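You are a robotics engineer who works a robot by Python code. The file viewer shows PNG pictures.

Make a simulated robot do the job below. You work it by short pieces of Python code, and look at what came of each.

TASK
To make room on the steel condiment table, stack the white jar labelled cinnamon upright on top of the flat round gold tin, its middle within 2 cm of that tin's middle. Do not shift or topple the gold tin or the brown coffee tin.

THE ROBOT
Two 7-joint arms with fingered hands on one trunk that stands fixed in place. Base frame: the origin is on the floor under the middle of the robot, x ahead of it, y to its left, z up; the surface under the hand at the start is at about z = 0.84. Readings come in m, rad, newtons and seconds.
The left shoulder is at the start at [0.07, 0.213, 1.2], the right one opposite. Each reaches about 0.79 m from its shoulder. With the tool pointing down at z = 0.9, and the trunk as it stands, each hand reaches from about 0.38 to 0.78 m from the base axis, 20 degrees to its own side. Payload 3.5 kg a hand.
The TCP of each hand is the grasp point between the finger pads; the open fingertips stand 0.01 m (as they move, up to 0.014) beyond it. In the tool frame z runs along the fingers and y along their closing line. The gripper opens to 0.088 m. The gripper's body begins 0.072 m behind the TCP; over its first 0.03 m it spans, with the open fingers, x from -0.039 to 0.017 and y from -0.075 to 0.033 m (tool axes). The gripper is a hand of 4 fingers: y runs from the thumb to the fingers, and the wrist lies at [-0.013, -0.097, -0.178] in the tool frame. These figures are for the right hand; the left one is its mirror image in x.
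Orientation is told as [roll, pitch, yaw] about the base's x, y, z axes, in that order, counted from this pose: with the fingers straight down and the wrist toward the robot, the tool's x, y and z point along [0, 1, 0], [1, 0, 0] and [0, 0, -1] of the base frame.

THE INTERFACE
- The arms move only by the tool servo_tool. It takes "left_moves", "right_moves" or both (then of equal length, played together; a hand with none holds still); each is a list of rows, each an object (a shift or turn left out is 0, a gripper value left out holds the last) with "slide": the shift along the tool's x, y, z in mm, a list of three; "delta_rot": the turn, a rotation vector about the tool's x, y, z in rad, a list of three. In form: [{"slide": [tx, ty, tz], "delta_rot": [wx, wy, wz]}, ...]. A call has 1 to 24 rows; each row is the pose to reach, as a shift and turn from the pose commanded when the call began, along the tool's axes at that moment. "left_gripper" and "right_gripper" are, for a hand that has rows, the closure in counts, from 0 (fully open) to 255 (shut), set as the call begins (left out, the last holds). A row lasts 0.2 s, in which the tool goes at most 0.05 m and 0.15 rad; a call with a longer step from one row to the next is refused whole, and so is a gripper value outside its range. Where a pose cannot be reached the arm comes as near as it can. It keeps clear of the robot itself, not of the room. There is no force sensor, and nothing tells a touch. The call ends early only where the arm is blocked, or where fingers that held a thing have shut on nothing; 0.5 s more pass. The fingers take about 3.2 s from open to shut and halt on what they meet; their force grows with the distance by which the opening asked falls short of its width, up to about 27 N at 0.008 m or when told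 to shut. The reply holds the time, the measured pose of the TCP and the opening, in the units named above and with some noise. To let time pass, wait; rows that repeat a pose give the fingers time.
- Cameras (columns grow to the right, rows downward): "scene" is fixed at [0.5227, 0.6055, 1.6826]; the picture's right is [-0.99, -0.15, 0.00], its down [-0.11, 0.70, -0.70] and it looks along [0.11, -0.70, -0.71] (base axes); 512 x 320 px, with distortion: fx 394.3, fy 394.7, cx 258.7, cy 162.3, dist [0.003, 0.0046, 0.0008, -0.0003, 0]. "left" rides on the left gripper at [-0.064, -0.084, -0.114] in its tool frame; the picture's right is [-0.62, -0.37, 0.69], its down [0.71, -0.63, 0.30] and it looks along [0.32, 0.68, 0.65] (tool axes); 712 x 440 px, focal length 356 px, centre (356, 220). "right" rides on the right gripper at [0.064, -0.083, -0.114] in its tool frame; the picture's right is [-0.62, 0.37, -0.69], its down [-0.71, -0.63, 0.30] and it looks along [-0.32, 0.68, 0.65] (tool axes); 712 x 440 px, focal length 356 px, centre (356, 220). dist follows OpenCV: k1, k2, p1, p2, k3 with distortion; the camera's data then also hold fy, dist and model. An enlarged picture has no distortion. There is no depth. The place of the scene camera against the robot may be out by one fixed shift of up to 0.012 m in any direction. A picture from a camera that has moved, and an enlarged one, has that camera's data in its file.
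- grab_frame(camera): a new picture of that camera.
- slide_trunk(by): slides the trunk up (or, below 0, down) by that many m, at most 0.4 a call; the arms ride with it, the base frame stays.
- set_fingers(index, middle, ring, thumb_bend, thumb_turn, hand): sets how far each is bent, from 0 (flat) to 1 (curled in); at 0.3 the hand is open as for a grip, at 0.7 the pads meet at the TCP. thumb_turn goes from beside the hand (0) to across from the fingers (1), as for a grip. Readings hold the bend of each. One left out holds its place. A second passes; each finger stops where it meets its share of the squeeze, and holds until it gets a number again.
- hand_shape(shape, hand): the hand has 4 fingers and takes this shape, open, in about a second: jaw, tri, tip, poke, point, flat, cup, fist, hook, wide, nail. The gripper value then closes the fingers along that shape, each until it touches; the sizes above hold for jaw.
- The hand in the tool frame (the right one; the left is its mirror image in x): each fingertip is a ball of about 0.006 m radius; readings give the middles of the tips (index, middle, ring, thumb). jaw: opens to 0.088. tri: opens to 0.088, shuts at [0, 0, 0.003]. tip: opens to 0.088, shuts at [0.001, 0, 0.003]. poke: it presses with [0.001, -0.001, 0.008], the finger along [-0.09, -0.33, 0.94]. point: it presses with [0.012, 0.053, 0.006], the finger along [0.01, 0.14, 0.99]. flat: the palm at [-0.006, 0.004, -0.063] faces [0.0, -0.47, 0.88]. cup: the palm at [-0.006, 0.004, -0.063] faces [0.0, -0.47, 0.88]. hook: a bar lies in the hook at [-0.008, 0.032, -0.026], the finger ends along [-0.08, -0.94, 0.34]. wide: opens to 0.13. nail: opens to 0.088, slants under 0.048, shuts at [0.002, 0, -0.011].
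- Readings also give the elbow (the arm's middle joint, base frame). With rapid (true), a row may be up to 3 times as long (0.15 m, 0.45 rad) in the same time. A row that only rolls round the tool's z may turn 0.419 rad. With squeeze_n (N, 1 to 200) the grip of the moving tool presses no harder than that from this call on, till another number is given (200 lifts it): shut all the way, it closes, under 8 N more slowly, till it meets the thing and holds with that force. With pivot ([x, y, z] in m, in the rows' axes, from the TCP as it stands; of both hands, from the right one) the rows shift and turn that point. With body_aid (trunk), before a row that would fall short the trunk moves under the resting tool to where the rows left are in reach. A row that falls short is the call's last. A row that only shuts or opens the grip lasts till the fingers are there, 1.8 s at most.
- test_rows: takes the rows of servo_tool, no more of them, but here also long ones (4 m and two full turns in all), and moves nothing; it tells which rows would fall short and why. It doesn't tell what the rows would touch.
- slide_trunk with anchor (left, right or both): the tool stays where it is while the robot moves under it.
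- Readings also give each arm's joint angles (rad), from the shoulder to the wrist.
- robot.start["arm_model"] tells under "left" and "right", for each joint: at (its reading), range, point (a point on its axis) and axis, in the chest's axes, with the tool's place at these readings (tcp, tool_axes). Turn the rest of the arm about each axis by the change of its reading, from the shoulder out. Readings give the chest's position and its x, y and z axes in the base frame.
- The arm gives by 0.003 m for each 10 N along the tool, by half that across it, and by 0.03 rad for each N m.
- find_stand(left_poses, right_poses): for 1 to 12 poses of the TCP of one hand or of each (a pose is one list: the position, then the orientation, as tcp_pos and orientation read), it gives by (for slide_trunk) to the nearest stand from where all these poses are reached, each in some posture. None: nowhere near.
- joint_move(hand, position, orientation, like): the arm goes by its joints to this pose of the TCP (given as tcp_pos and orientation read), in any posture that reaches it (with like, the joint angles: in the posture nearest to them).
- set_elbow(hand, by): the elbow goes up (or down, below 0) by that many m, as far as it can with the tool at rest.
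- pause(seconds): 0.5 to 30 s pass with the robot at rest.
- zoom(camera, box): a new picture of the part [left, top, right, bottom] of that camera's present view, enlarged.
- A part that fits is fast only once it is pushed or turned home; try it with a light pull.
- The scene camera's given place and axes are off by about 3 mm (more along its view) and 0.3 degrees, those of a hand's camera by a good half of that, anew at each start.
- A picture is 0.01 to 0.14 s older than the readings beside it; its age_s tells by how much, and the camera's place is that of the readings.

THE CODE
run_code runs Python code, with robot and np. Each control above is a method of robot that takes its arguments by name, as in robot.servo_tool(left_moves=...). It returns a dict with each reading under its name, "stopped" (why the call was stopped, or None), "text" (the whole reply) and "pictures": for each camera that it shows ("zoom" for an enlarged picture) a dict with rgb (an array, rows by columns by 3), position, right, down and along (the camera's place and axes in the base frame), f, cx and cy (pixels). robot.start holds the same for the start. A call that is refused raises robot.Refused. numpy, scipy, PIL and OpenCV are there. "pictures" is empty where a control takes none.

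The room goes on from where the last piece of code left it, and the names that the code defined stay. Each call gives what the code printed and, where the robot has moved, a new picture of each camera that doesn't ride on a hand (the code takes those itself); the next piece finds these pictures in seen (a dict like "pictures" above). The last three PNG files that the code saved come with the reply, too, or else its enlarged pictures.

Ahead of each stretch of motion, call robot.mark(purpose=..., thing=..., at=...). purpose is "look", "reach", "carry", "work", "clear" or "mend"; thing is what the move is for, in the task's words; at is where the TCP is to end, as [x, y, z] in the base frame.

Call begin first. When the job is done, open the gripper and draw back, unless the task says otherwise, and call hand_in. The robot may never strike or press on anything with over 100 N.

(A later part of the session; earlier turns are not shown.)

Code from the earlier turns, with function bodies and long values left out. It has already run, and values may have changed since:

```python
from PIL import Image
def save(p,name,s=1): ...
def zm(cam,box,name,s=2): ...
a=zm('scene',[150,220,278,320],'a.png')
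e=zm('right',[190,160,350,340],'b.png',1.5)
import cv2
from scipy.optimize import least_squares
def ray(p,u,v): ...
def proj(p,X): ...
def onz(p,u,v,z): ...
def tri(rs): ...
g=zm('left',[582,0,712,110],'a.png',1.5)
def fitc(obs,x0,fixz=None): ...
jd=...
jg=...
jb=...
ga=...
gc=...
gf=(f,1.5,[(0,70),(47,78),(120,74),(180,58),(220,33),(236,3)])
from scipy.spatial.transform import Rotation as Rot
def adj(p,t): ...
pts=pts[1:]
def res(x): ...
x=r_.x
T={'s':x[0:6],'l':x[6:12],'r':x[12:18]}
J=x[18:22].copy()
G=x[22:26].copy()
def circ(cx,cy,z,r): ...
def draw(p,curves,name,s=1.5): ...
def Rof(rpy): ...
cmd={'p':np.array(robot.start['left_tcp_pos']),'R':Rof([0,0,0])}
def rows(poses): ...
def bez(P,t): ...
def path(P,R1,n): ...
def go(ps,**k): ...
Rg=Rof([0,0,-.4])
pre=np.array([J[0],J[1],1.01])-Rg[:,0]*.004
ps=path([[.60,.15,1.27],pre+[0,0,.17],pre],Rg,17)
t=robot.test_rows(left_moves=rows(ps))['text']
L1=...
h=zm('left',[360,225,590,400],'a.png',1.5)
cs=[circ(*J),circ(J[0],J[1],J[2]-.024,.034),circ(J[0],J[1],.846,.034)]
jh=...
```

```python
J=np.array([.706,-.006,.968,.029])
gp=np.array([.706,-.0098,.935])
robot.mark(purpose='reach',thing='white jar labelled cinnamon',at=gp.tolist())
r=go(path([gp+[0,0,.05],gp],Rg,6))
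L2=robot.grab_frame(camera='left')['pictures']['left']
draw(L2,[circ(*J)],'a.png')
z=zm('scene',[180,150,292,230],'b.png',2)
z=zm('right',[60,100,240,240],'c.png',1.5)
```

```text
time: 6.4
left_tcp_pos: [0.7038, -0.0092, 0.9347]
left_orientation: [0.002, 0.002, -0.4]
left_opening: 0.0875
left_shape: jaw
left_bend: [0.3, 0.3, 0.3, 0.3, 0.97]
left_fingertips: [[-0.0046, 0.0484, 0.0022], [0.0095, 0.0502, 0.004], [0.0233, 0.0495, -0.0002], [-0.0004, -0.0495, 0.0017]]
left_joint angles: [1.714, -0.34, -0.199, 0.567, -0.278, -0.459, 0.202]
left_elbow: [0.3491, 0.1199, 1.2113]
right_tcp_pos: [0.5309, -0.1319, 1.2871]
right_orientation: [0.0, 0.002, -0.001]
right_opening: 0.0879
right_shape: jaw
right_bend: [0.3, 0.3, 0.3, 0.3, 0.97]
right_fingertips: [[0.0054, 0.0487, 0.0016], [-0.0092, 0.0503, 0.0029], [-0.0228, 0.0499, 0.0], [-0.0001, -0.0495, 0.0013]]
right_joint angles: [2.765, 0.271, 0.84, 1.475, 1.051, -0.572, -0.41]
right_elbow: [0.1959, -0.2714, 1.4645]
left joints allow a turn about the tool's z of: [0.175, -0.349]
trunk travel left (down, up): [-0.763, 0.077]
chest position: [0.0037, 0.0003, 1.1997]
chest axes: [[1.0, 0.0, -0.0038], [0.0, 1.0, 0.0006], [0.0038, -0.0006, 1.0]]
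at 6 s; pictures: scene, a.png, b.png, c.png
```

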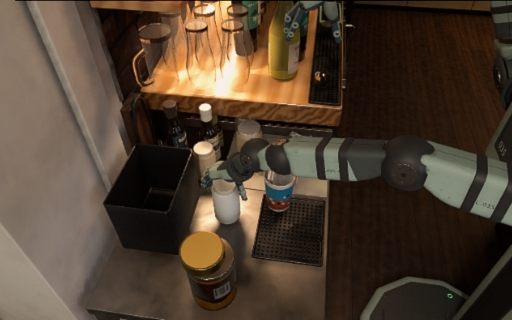

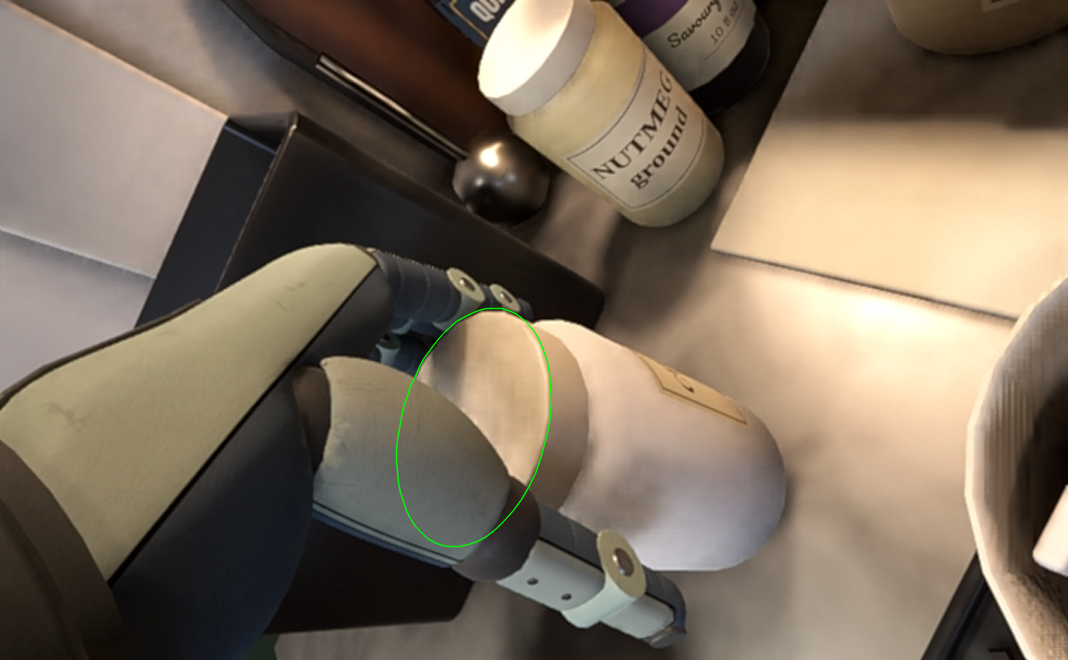

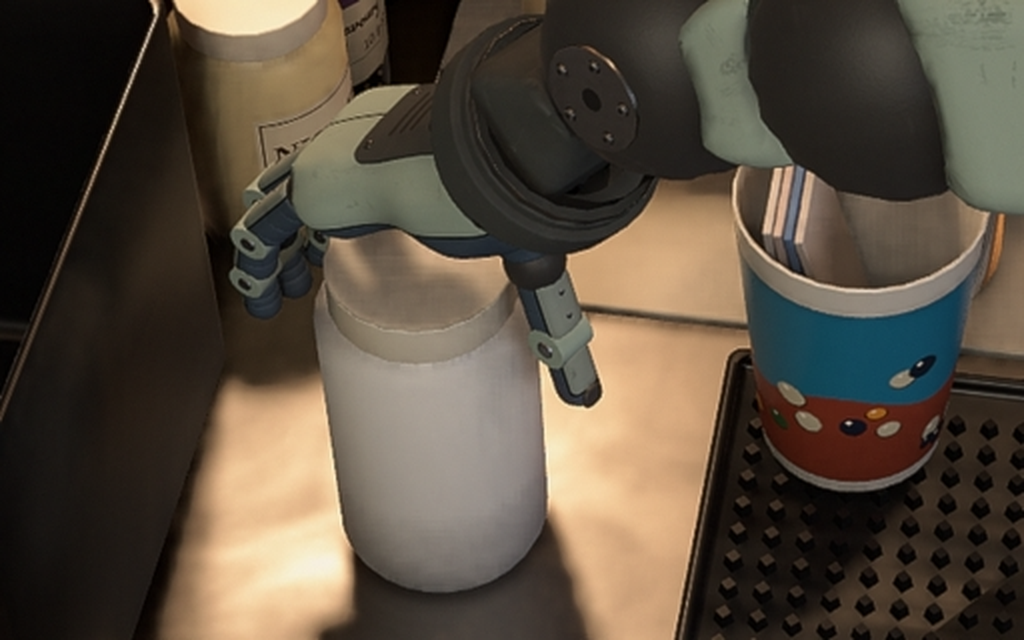

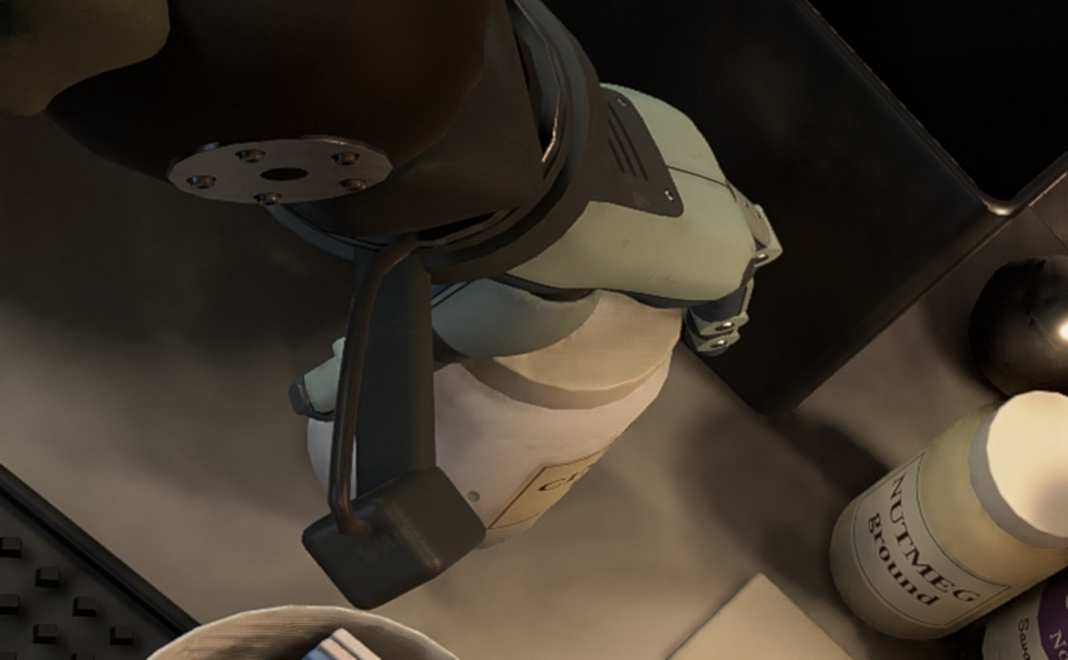

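```python
Pm=np.array(r['left_tcp_pos']);Rm=Rof(r['left_orientation'])
zs=zm('scene',[196,160,260,205],'b.png',2)
zl=zm('left',[250,230,490,440],'a.png',1.5)
zs0=robot.zoom(camera='scene',box=[180,150,292,230])['pictures']['zoom']
def ontx(p,u,v,x=0):
    o,dd=ray(p,u,v);o=Rm.T@(o-Pm);dd=Rm.T@dd;return (o+dd*(x-o[0])/dd[0]).round(4)
for n,s_,l_ in(('mcp',(535,268),(490,522)),('ip',(560,342),(610,585)),('tip',(581,392),(662,618))):
    X,er=tri([ray(adj(zs0,T['s']),s_[0]/2,s_[1]/2),ray(L2,l_[0]/1.5,l_[1]/1.5)])
    print(n,(Rm.T@(X-Pm)).round(4),er[0],ontx(L2,l_[0]/1.5,l_[1]/1.5),ontx(adj(zs0,T['s']),s_[0]/2,s_[1]/2))
print('jar top in tool',Rm.T@(J[:3]-Pm))
```

```text
mcp [-0.0037 -0.0359 -0.0444] 0.0019486868940244925 [ 0.     -0.0313 -0.0411] [ 0.     -0.0402 -0.0483]
ip [-0.0026 -0.0459 -0.0163] 0.00023252722140749328 [ 0.     -0.0442 -0.0124] [ 0.     -0.0479 -0.0199]
tip [-0.0008 -0.0531 -0.0001] 0.0011260111505582314 [ 0.     -0.0518  0.0006] [ 0.     -0.0548 -0.0011]
jar top in tool [ 0.00387071  0.00071359 -0.03329382]
at 6 s; pictures: b.png, a.png
```

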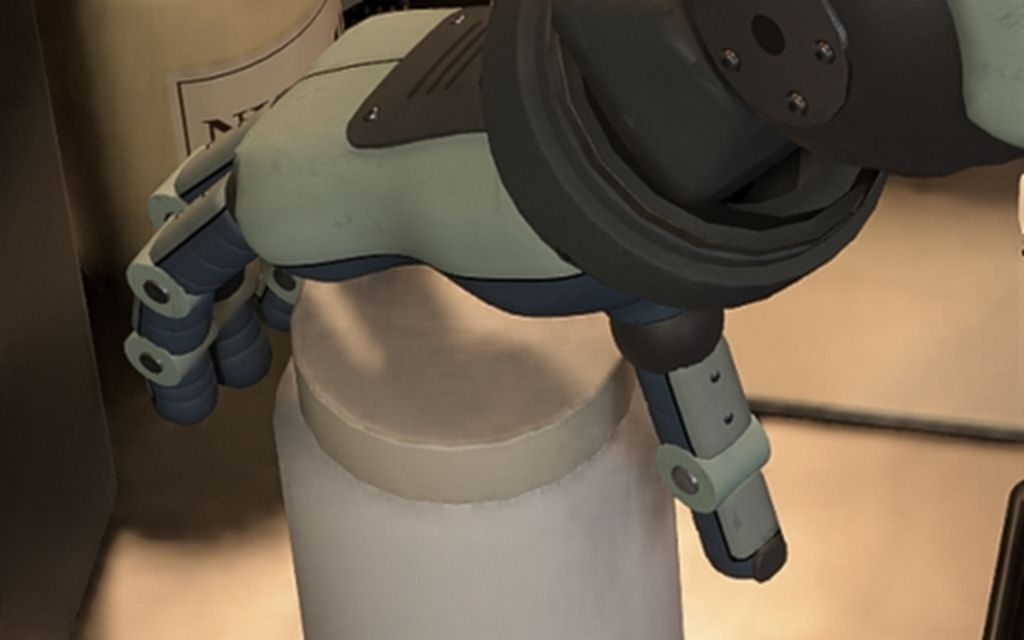

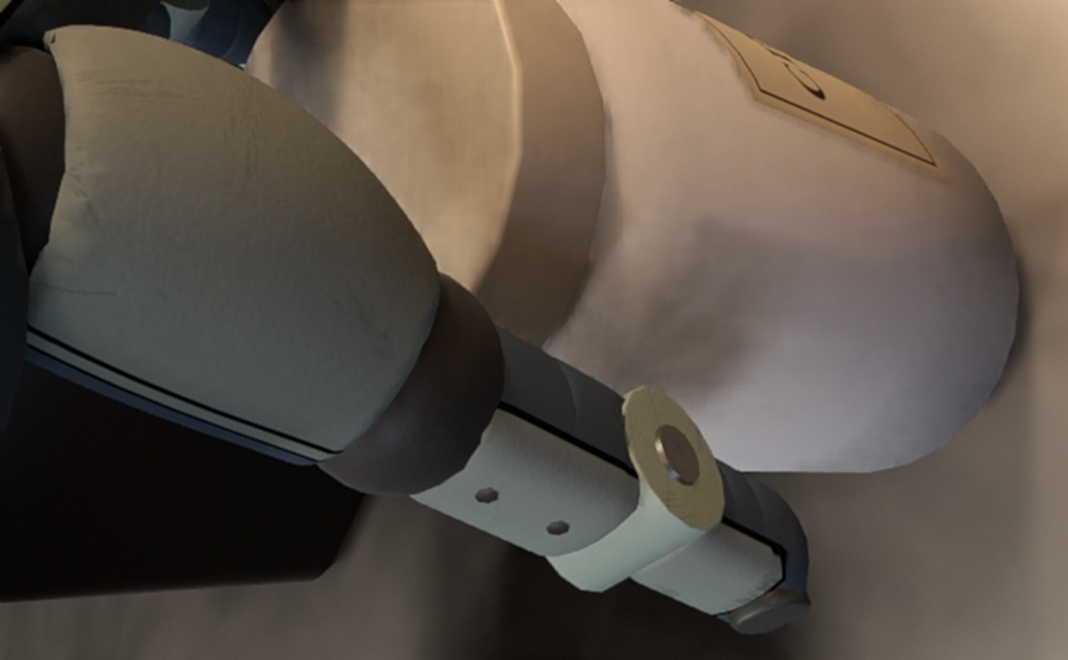

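```python
gp=np.array([.7062,-.0098,.9615])
robot.mark(purpose='reach',thing='white jar labelled cinnamon',at=gp.tolist())
r=go(path([gp],Rg,3))
r=go([(gp,Rg)],left_gripper=255,squeeze_n=18)
L3=robot.grab_frame(camera='left')['pictures']['left']
cs=[circ(*J),circ(J[0],J[1],.846,.034)]
draw(L3,cs,'a.png')
zs1=zm('scene',[180,150,292,230],'b.png',2)
zr1=zm('right',[60,100,240,240],'c.png',1.5)
```

```text
time: 7.4
left_tcp_pos: [0.7033, -0.0107, 0.9625]
left_orientation: [0.002, 0.002, -0.4]
left_opening: 0.0875
left_shape: jaw
left_bend: [0.3, 0.3, 0.3, 0.3, 0.97]
left_fingertips: [[-0.0046, 0.0484, 0.0022], [0.0095, 0.0502, 0.004], [0.0233, 0.0495, -0.0002], [-0.0004, -0.0495, 0.0017]]
left_joint angles: [1.796, -0.346, -0.187, 0.63, -0.3, -0.471, 0.216]
left_elbow: [0.3505, 0.1206, 1.2372]
right_tcp_pos: [0.5307, -0.132, 1.2871]
right_orientation: [0.0, 0.0, -0.001]
right_opening: 0.0879
right_shape: jaw
right_bend: [0.3, 0.3, 0.3, 0.3, 0.97]
right_fingertips: [[0.0054, 0.0487, 0.0016], [-0.0092, 0.0503, 0.0029], [-0.0228, 0.0499, 0.0], [-0.0001, -0.0495, 0.0013]]
right_joint angles: [2.765, 0.271, 0.84, 1.473, 1.051, -0.574, -0.41]
right_elbow: [0.1959, -0.2714, 1.4645]
left joints allow a turn about the tool's z of: [0.175, -0.175]
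trunk travel left (down, up): [-0.763, 0.077]
chest position: [0.0034, 0.0002, 1.1997]
chest axes: [[1.0, 0.0, -0.0036], [0.0, 1.0, 0.0007], [0.0036, -0.0007, 1.0]]
time: 9.5
left_tcp_pos: [0.7036, -0.0107, 0.9623]
left_orientation: [-0.002, 0.002, -0.402]
left_opening: 0.0498
left_shape: jaw
left_bend: [0.47, 0.45, 0.49, 0.49, 1.0]
left_fingertips: [[-0.0053, 0.0309, 0.004], [0.0093, 0.0331, 0.0029], [0.0232, 0.0291, -0.0003], [0.0, -0.0303, 0.0035]]
left_joint angles: [1.796, -0.346, -0.187, 0.628, -0.3, -0.471, 0.216]
left_elbow: [0.3505, 0.1206, 1.2372]
right_tcp_pos: [0.5308, -0.1321, 1.2871]
right_orientation: [0.0, 0.0, -0.001]
right_opening: 0.0879
right_shape: jaw
right_bend: [0.3, 0.3, 0.3, 0.3, 0.97]
right_fingertips: [[0.0054, 0.0487, 0.0016], [-0.0092, 0.0503, 0.0029], [-0.0228, 0.0499, 0.0], [-0.0001, -0.0495, 0.0013]]
right_joint angles: [2.765, 0.271, 0.84, 1.475, 1.051, -0.572, -0.41]
right_elbow: [0.1959, -0.2714, 1.4645]
left joints allow a turn about the tool's z of: [0.175, -0.175]
trunk travel left (down, up): [-0.763, 0.077]
chest position: [0.0036, 0.0002, 1.1997]
chest axes: [[1.0, 0.0, -0.0038], [0.0, 1.0, 0.0007], [0.0038, -0.0007, 1.0]]
at 9 s; pictures: scene, a.png, b.png, c.png
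```

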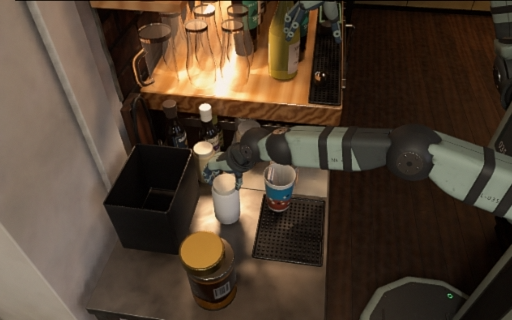

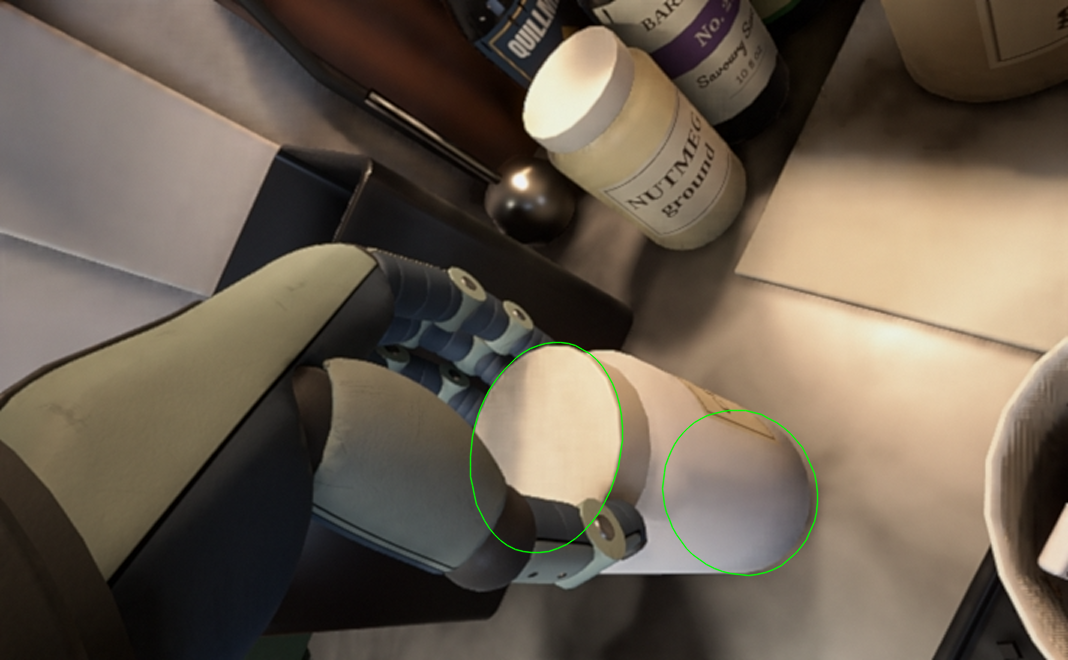

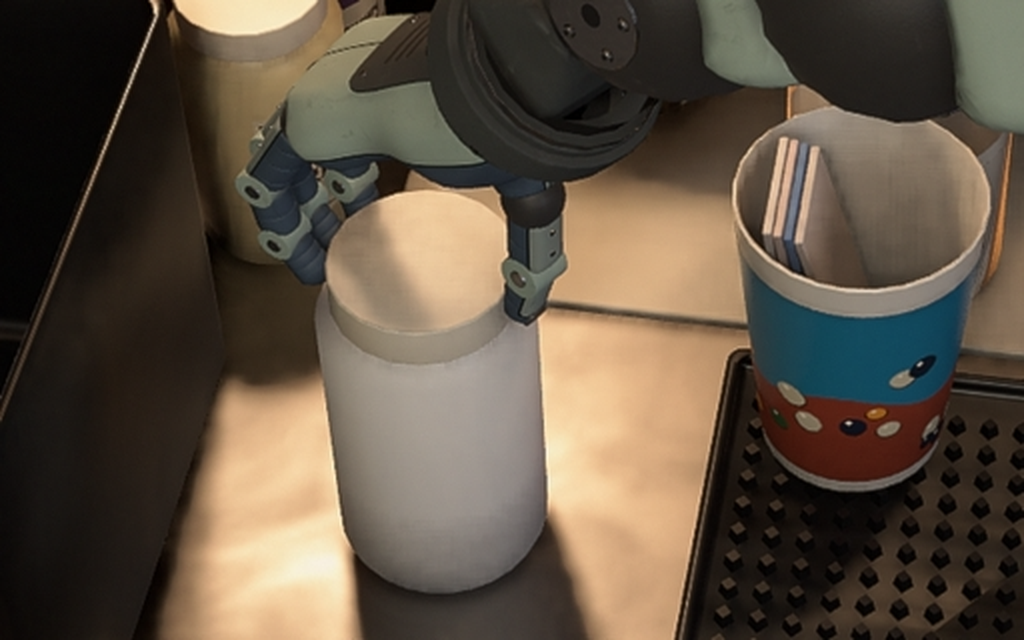

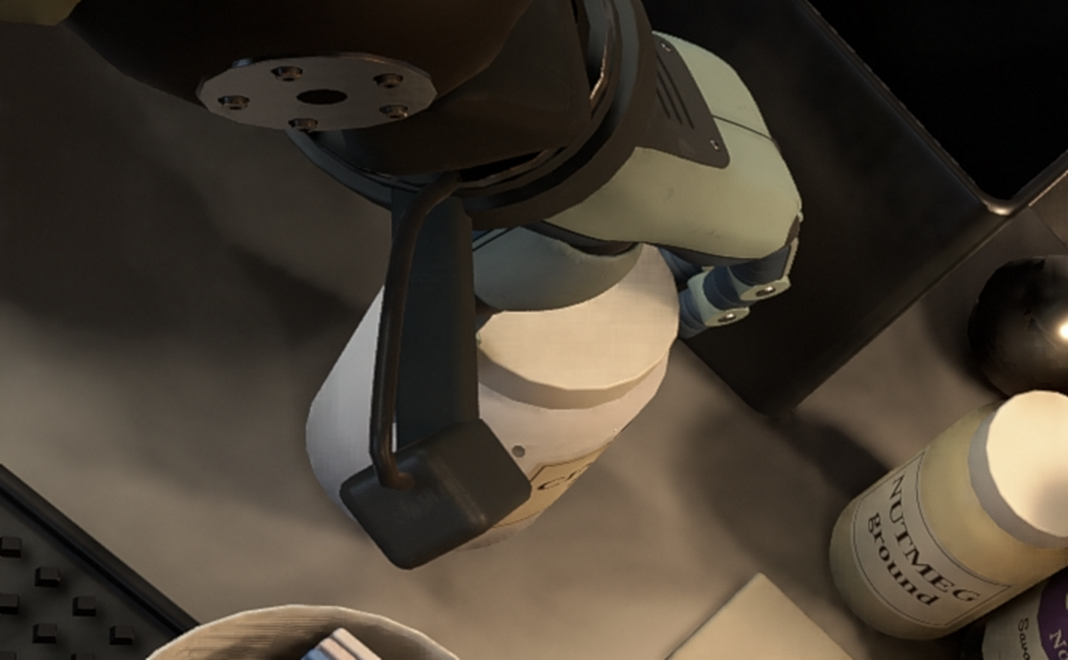

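```python
Pg=np.array(r['left_tcp_pos']);Rgm=Rof(r['left_orientation'])
ref=robot.zoom(camera='left',box=[300,210,570,400])['pictures']['zoom']
place=gp+np.array([.703-J[0],.2075-J[1],.1655])
up=gp+[0,.004,.05]
ps=path([gp+[0,0,.03],up],Rg,5)
t=robot.test_rows(left_moves=rows(ps+[(gp+[0,.02,.14],Rg),(gp+[0,.06,.2],Rg),(place+[0,-.06,.05],Rg),(place+[0,0,.025],Rg),(place,Rg),(place+[0,0,.05],Rg),(place+[-.12,.04,.12],Rg)]))['text'];print(t)
if t.startswith('every'):
    robot.mark(purpose='carry',thing='white jar labelled cinnamon',at=place.tolist())
    r=go(ps)
    now=robot.zoom(camera='left',box=[300,210,570,400])['pictures']['zoom']
    Image.fromarray(np.vstack([ref['rgb'],now['rgb']]).astype(np.uint8)).save('a.png')
    zs2=zm('scene',[180,140,292,230],'b.png',2)
```

```text
every row is in reach
left fingertips at the last pose, as now bent (base frame): [[0.608, 0.227, 1.244], [0.615, 0.239, 1.245], [0.617, 0.254, 1.248], [0.553, 0.255, 1.245]]
time: 10.8
left_tcp_pos: [0.7054, -0.0065, 1.013]
left_orientation: [0.0, 0.003, -0.401]
left_opening: 0.0484
left_shape: jaw
left_bend: [0.48, 0.46, 0.5, 0.49, 0.99]
left_fingertips: [[-0.0044, 0.0303, 0.0025], [0.0099, 0.0326, 0.0021], [0.0232, 0.0291, -0.0003], [-0.0011, -0.0305, 0.0029]]
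left_joint angles: [1.911, -0.33, -0.162, 0.672, -0.342, -0.532, 0.229]
left_elbow: [0.342, 0.1203, 1.267]
right_tcp_pos: [0.5316, -0.1318, 1.2887]
right_orientation: [0.0, 0.002, -0.001]
right_opening: 0.0879
right_shape: jaw
right_bend: [0.3, 0.3, 0.3, 0.3, 0.97]
right_fingertips: [[0.0054, 0.0487, 0.0016], [-0.0092, 0.0503, 0.0029], [-0.0228, 0.0499, 0.0], [-0.0001, -0.0495, 0.0013]]
right_joint angles: [2.765, 0.271, 0.84, 1.475, 1.052, -0.574, -0.41]
right_elbow: [0.1959, -0.2714, 1.4645]
left joints allow a turn about the tool's z of: [0.349, 0.0]
trunk travel left (down, up): [-0.763, 0.077]
chest position: [0.005, -0.0005, 1.1993]
chest axes: [[1.0, 0.0, -0.0041], [0.0, 1.0, 0.0007], [0.0041, -0.0007, 1.0]]
at 11 s; pictures: scene, a.png, b.png
```

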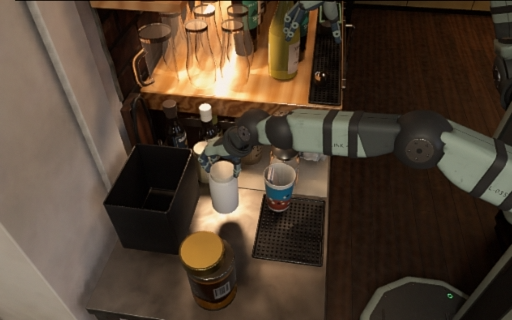

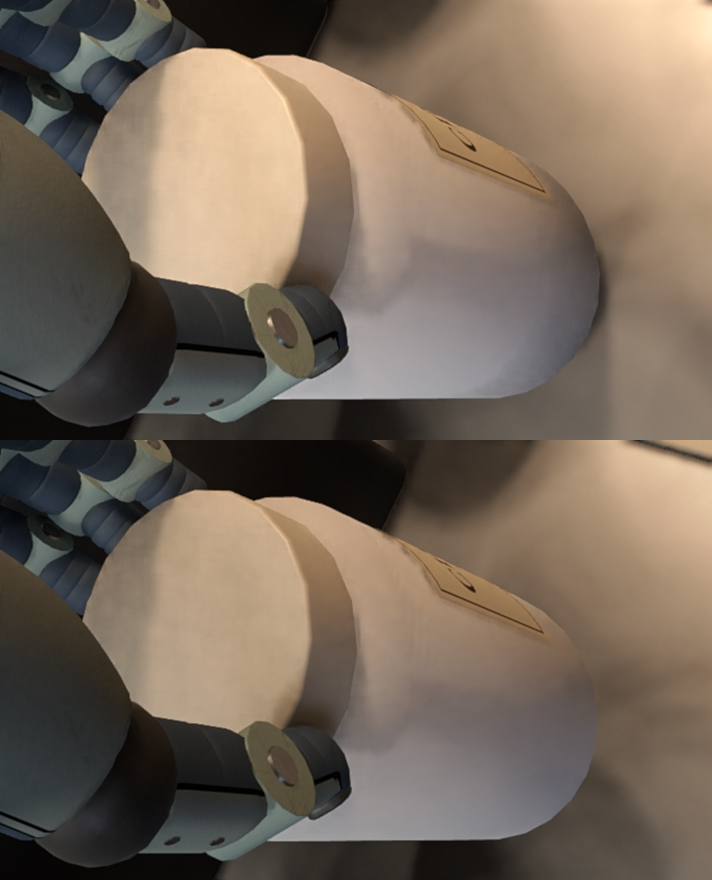

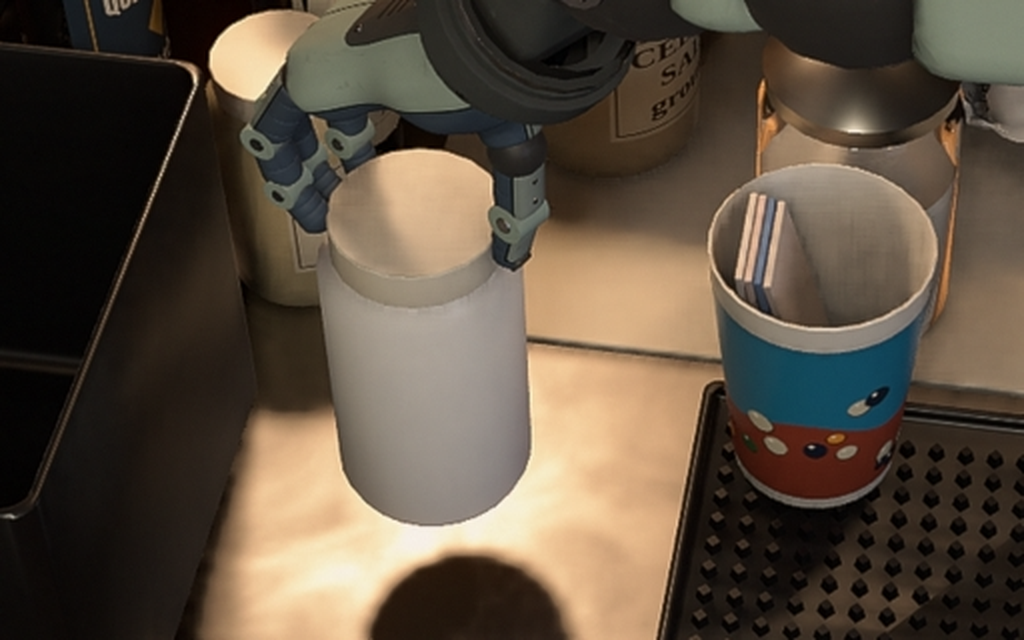

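```python
hov=place+[0,0,.025]
ps=path([up+[0,.01,.17],hov+[0,-.05,.075],hov],Rg,16)
print(np.array([p for p,_ in ps]).round(3))
t=robot.test_rows(left_moves=rows(ps))['text'];print(t)
ok=all(p[2]>place[2]+.02 for p,_ in ps if p[1]>.10)
if t.startswith('every') and ok:
    r=go(ps)
    L4=robot.grab_frame(camera='left')['pictures']['left']
    draw(L4,[circ(*G)],'a.png')
    now=robot.zoom(camera='left',box=[300,210,570,400])['pictures']['zoom']
    Image.fromarray(np.vstack([ref['rgb'],now['rgb']]).astype(np.uint8)).save('c.png')
    zs2=zm('scene',[120,170,290,300],'b.png',2)
```

```text
[[ 7.060e-01 -5.000e-03  1.019e+00]
 [ 7.060e-01 -4.000e-03  1.031e+00]
 [ 7.060e-01 -1.000e-03  1.048e+00]
 [ 7.060e-01  4.000e-03  1.068e+00]
 [ 7.060e-01  1.100e-02  1.090e+00]
 [ 7.060e-01  2.300e-02  1.114e+00]
 [ 7.050e-01  3.900e-02  1.137e+00]
 [ 7.050e-01  5.900e-02  1.157e+00]
 [ 7.050e-01  8.300e-02  1.173e+00]
 [ 7.040e-01  1.080e-01  1.183e+00]
 [ 7.040e-01  1.340e-01  1.187e+00]
 [ 7.040e-01  1.580e-01  1.184e+00]
 [ 7.030e-01  1.770e-01  1.177e+00]
 [ 7.030e-01  1.910e-01  1.167e+00]
 [ 7.030e-01  2.000e-01  1.158e+00]
 [ 7.030e-01  2.040e-01  1.152e+00]]
every row is in reach
left fingertips at the last pose, as now bent (base frame): [[0.727, 0.187, 1.15], [0.735, 0.2, 1.15], [0.737, 0.214, 1.153], [0.672, 0.215, 1.15]]
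time: 15.3
left_tcp_pos: [0.7025, 0.2027, 1.1535]
left_orientation: [-0.001, 0.001, -0.401]
left_opening: 0.0469
left_shape: jaw
left_bend: [0.48, 0.46, 0.5, 0.52, 1.0]
left_fingertips: [[-0.0056, 0.0313, 0.0027], [0.0085, 0.0327, 0.0033], [0.0232, 0.0291, -0.0003], [0.0007, -0.0311, 0.0035]]
left_joint angles: [2.159, 0.077, -0.227, 0.695, -0.663, -0.756, 0.087]
left_elbow: [0.3291, 0.2389, 1.3384]
right_tcp_pos: [0.5312, -0.1306, 1.2874]
right_orientation: [0.0, 0.002, -0.001]
right_opening: 0.0879
right_shape: jaw
right_bend: [0.3, 0.3, 0.3, 0.3, 0.97]
right_fingertips: [[0.0054, 0.0487, 0.0016], [-0.0092, 0.0503, 0.0029], [-0.0228, 0.0499, 0.0], [-0.0001, -0.0495, 0.0013]]
right_joint angles: [2.765, 0.272, 0.841, 1.478, 1.051, -0.571, -0.408]
right_elbow: [0.1959, -0.2714, 1.4645]
left joints allow a turn about the tool's z of: [0.175, -1.396]
trunk travel left (down, up): [-0.763, 0.077]
chest position: [0.0063, 0.0003, 1.2004]
chest axes: [[1.0, 0.0, -0.0042], [0.0, 1.0, -0.0004], [0.0042, 0.0004, 1.0]]
at 15 s; pictures: scene, a.png, c.png, b.png
```

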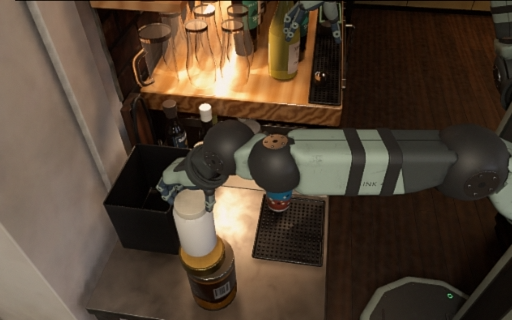

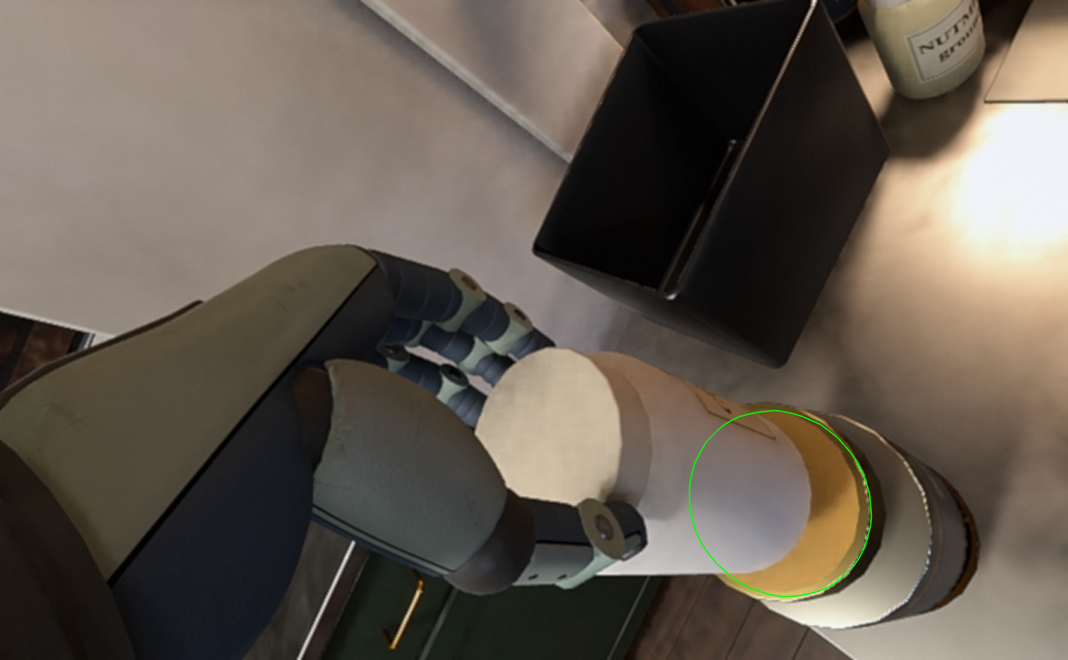

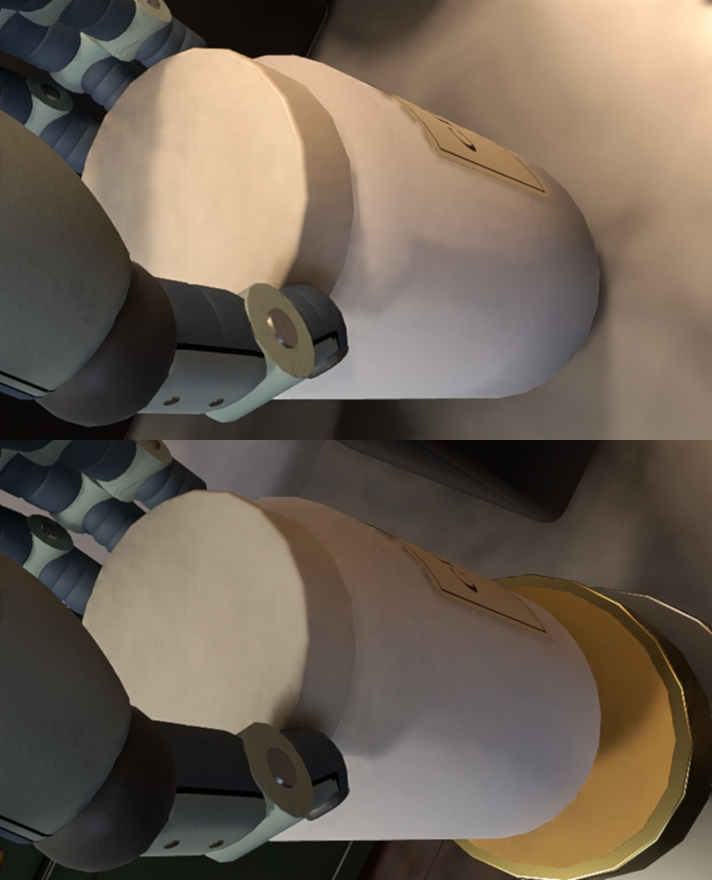

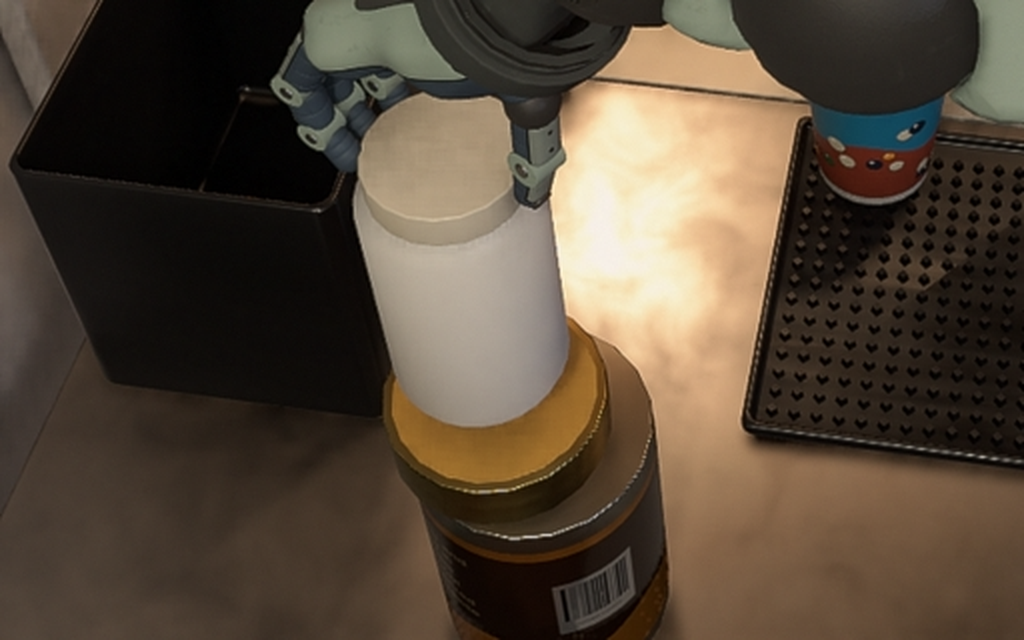

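```python
gn=(now,1,[(u,v-440) for u,v in [(525,586),(560,590),(597,604),(629,629),(655,663),(670,701),(675,741),(668,780),(651,815),(626,844),(592,863),(552,870),(514,865),(481,849)]])
print(fitc([gn],G,1.0077),fitc([gn,gc],G),fitc([gn,(adj(a,T['s']),)+ga[1:]],G))
jn=(now,1,[(u,v-440) for u,v in [(84,620),(98,574),(122,535),(156,506),(192,491),(229,492),(261,507),(286,539),(303,586),(308,639),(300,692)]])
js=(zs2,2,[(358,160),(364,184),(381,205),(405,218),(436,221),(467,215),(494,201),(365,134),(384,112),(412,97)])
jr=(ref,1,[(84,175),(98,130),(122,90),(156,62),(192,48),(228,50),(260,66),(285,98),(301,143),(306,195),(298,250)])
R00=Rof([0,0,0])
def adjl(p,t,Rt): return adj(p,np.r_[Rt@t[:3],Rt@t[3:]])
def cams(x):
    return {'s':lambda p:adj(p,x[0:6]),'l':lambda p:adj(adjl(p,x[6:12],R00),x[29:35]),'r':lambda p:adj(p,x[12:18]),
     '1':lambda p:adj(adjl(p,x[6:12],Rg),x[35:41]),'3':lambda p:adj(adjl(p,x[6:12],Rg),x[41:47]),'4':lambda p:adj(adjl(p,x[6:12],Rg),x[47:53])}
pts2=[pts[0]+[('1',L1,773/1.5,299/1.5),('3',L3,735/1.5,271/1.5),('4',L4,985/1.5,100/1.5)],pts[1]+[('4',L4,781/1.5,367/1.5)],pts[2]+[('1',L1,471/1.5,212/1.5)],pts[3]+[('4',L4,672/1.5,296/1.5)]]+pts[4:]
def res2(x):
    K=cams(x)
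    o=list(x[0:3]/.007)+list(x[3:6]/.004)+list(x[6:9]/.002)+list(x[9:12]/.003)+list(x[12:15]/.002)+list(x[15:18]/.003)+list(x[29:53]/np.tile([.0007]*3+[.0015]*3,4))
    for C,obs in((x[18:22],zip('rls13',[jd,jg,jb,jh,jr])),(x[22:26],zip('slr4',[ga,gc,gf,gn])),(np.r_[x[26:29],x[21]],zip('s4',[js,jn]))):
        for k,(p,s,P) in obs:
            q=K[k](p)
            for u,v in P:
                X=onz(q,u/s,v/s,C[2]); o.append((np.hypot(*(X[:2]-C[:2]))-C[3])/.0006)
    for pp in pts2:
        X,er=tri([ray(K[k](p),u,v) for k,p,u,v in pp]); o+=[e_/.0015 for e_ in er]
    return np.array(o)
r2=least_squares(res2,np.r_[x[:6],np.zeros(6),x[12:26],.703,.207,1.159,np.zeros(24)],x_scale=.001,max_nfev=40)
y=r2.x;print(y[:18].reshape(3,6).round(4),'\njar0',y[18:22].round(4),'gold',y[22:26].round(4),'jar now',y[26:29].round(4),r2.cost)
K=cams(y)
for pp in pts2: print(tri([ray(K[k](p),u,v) for k,p,u,v in pp])[0].round(4))
```

```text
(array([0.7059, 0.2088, 2.2537, 0.041 ]), np.float64(0.0004)) (array([0.7061, 0.2085, 1.0051, 0.041 ]), np.float64(0.0011)) (array([0.7026, 0.2084, 1.0094, 0.0401]), np.float64(0.003))
[[ 0.0074  0.004  -0.0072  0.0008  0.0023  0.0034]
 [-0.0012 -0.0007 -0.0003  0.0022  0.0009  0.0001]
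 [ 0.0012  0.0001  0.0003 -0.0002 -0.0018 -0.0017]] 
jar0 [ 0.7067 -0.0058  0.9662  0.0291] gold [0.7037 0.2079 1.0062 0.041 ] jar now [0.7062 0.209  1.1565] 47.31478833009152
[ 0.7498 -0.0986  0.8439]
[0.7988 0.1316 0.84  ]
[ 0.7983 -0.0623  1.0093]
[0.7973 0.1321 1.01  ]
[ 0.7936 -0.131   0.9508]
[0.9579 0.2905 0.8399]
at 15 s; pictures: none, as the robot has not moved
```

```python
place=cmd['p']+[-.002,-.0008,-.0255]
robot.mark(purpose='carry',thing='white jar labelled cinnamon',at=place.tolist())
p0=cmd['p'].copy()
ps=[(np.r_[p0[:2]+(place-p0)[:2]*min(1,u*1.6),p0[2]+(place-p0)[2]*u],Rg) for u in(.18,.42,.64,.79,.88,.95,1)]
r=go(ps)
now2=robot.zoom(camera='left',box=[300,210,570,400])['pictures']['zoom']
Image.fromarray(np.vstack([now['rgb'],now2['rgb']]).astype(np.uint8)).save('c.png')
zs3=zm('scene',[120,170,290,300],'b.png',2)
G=y[22:26].copy()
draw(K['s'](zs3),[circ(*G),circ(G[0],G[1],G[2]+.126,.029)],'a.png',2)
```

```text
time: 17.0
left_tcp_pos: [0.6985, 0.201, 1.1282]
left_orientation: [-0.001, 0.001, -0.401]
left_opening: 0.0468
left_shape: jaw
left_bend: [0.48, 0.46, 0.5, 0.52, 1.0]
left_fingertips: [[-0.0056, 0.0313, 0.0027], [0.0085, 0.0327, 0.0033], [0.0232, 0.0291, -0.0003], [0.0007, -0.0311, 0.0035]]
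left_joint angles: [2.169, 0.045, -0.279, 0.81, -0.665, -0.644, 0.068]
left_elbow: [0.3289, 0.2338, 1.3423]
right_tcp_pos: [0.5309, -0.1309, 1.2875]
right_orientation: [0.0, 0.002, -0.001]
right_opening: 0.0879
right_shape: jaw
right_bend: [0.3, 0.3, 0.3, 0.3, 0.97]
right_fingertips: [[0.0054, 0.0487, 0.0016], [-0.0092, 0.0503, 0.0029], [-0.0228, 0.0499, 0.0], [-0.0001, -0.0495, 0.0013]]
right_joint angles: [2.765, 0.272, 0.841, 1.478, 1.051, -0.571, -0.408]
right_elbow: [0.1959, -0.2714, 1.4645]
left joints allow a turn about the tool's z of: [0.349, -1.396]
trunk travel left (down, up): [-0.763, 0.077]
chest position: [0.006, 0.0, 1.2005]
chest axes: [[1.0, 0.0, -0.0039], [0.0, 1.0, -0.0002], [0.0039, 0.0002, 1.0]]
at 17 s; pictures: scene, c.png, b.png, a.png
```

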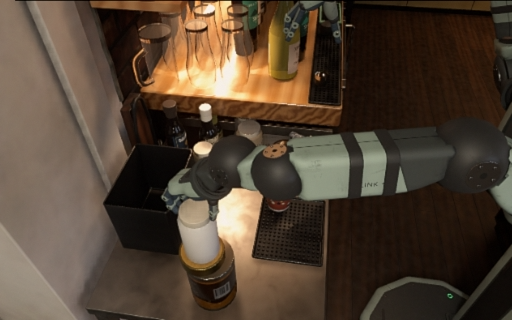

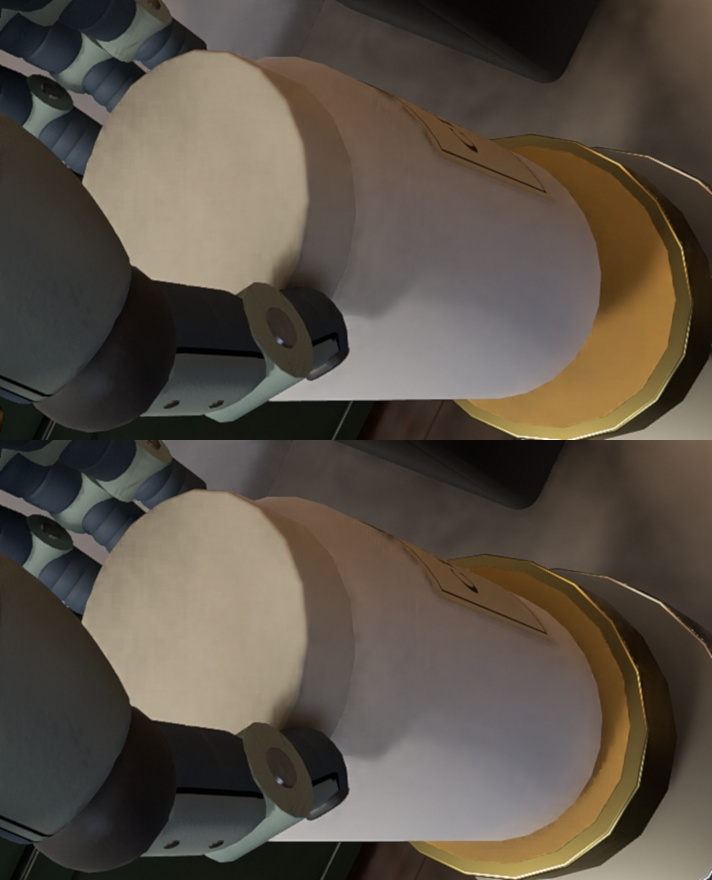

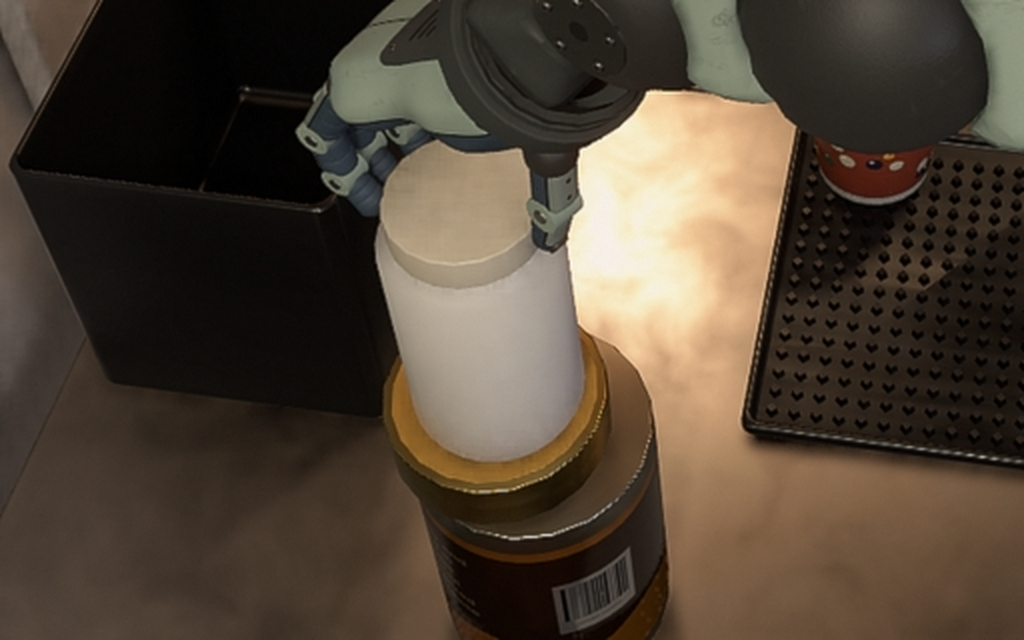

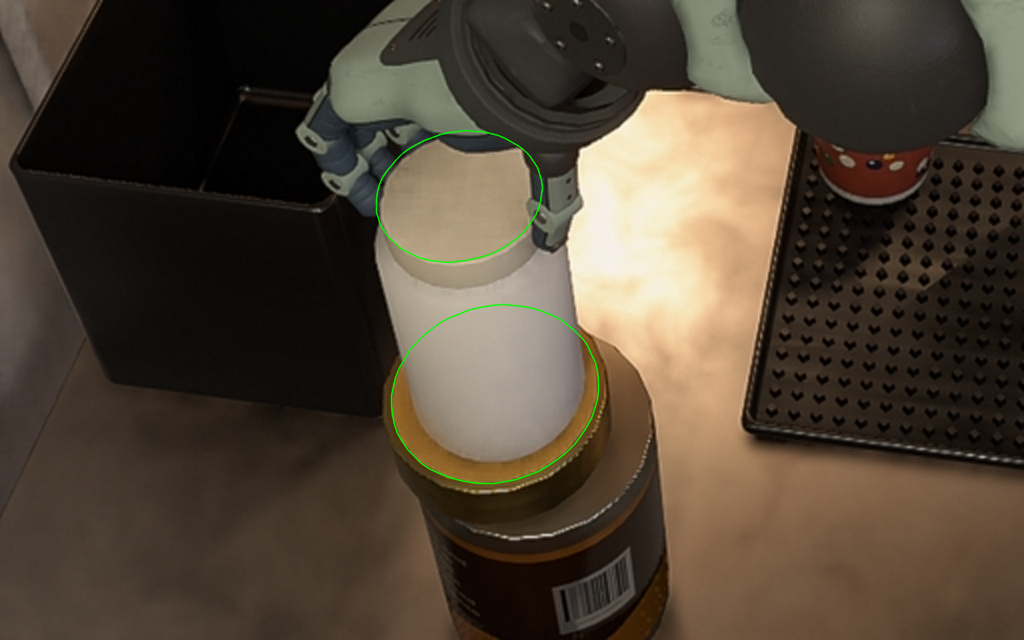

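```python
z1=zm('scene',[165,232,245,282],'a.png',2)
z2=zm('left',[470,290,590,410],'b.png',1.5)
def shift(p,q,box):
    A=cv2.cvtColor(np.asarray(p['rgb']).astype(np.uint8),cv2.COLOR_RGB2GRAY).astype(np.float32)
    B=cv2.cvtColor(np.asarray(q['rgb']).astype(np.uint8),cv2.COLOR_RGB2GRAY).astype(np.float32)
    l_,t_,r__,b_=box
    W=np.eye(2,3,dtype=np.float32)
    cc,W=cv2.findTransformECC(A[t_:b_,l_:r__].copy(),B[t_:b_,l_:r__].copy(),W,cv2.MOTION_TRANSLATION)
    return W[:,2].round(2),round(cc,3)
print(shift(now,now2,(80,60,170,170)),shift(now,now2,(455,140,550,200)),shift(ref,now2,(80,60,170,170)))
```

```text
(array([-0.38, -0.29], dtype=float32), 0.995) (array([0.22, 0.82], dtype=float32), 0.936) (array([-0.83,  4.12], dtype=float32), 0.836)
at 17 s; pictures: a.png, b.png
```

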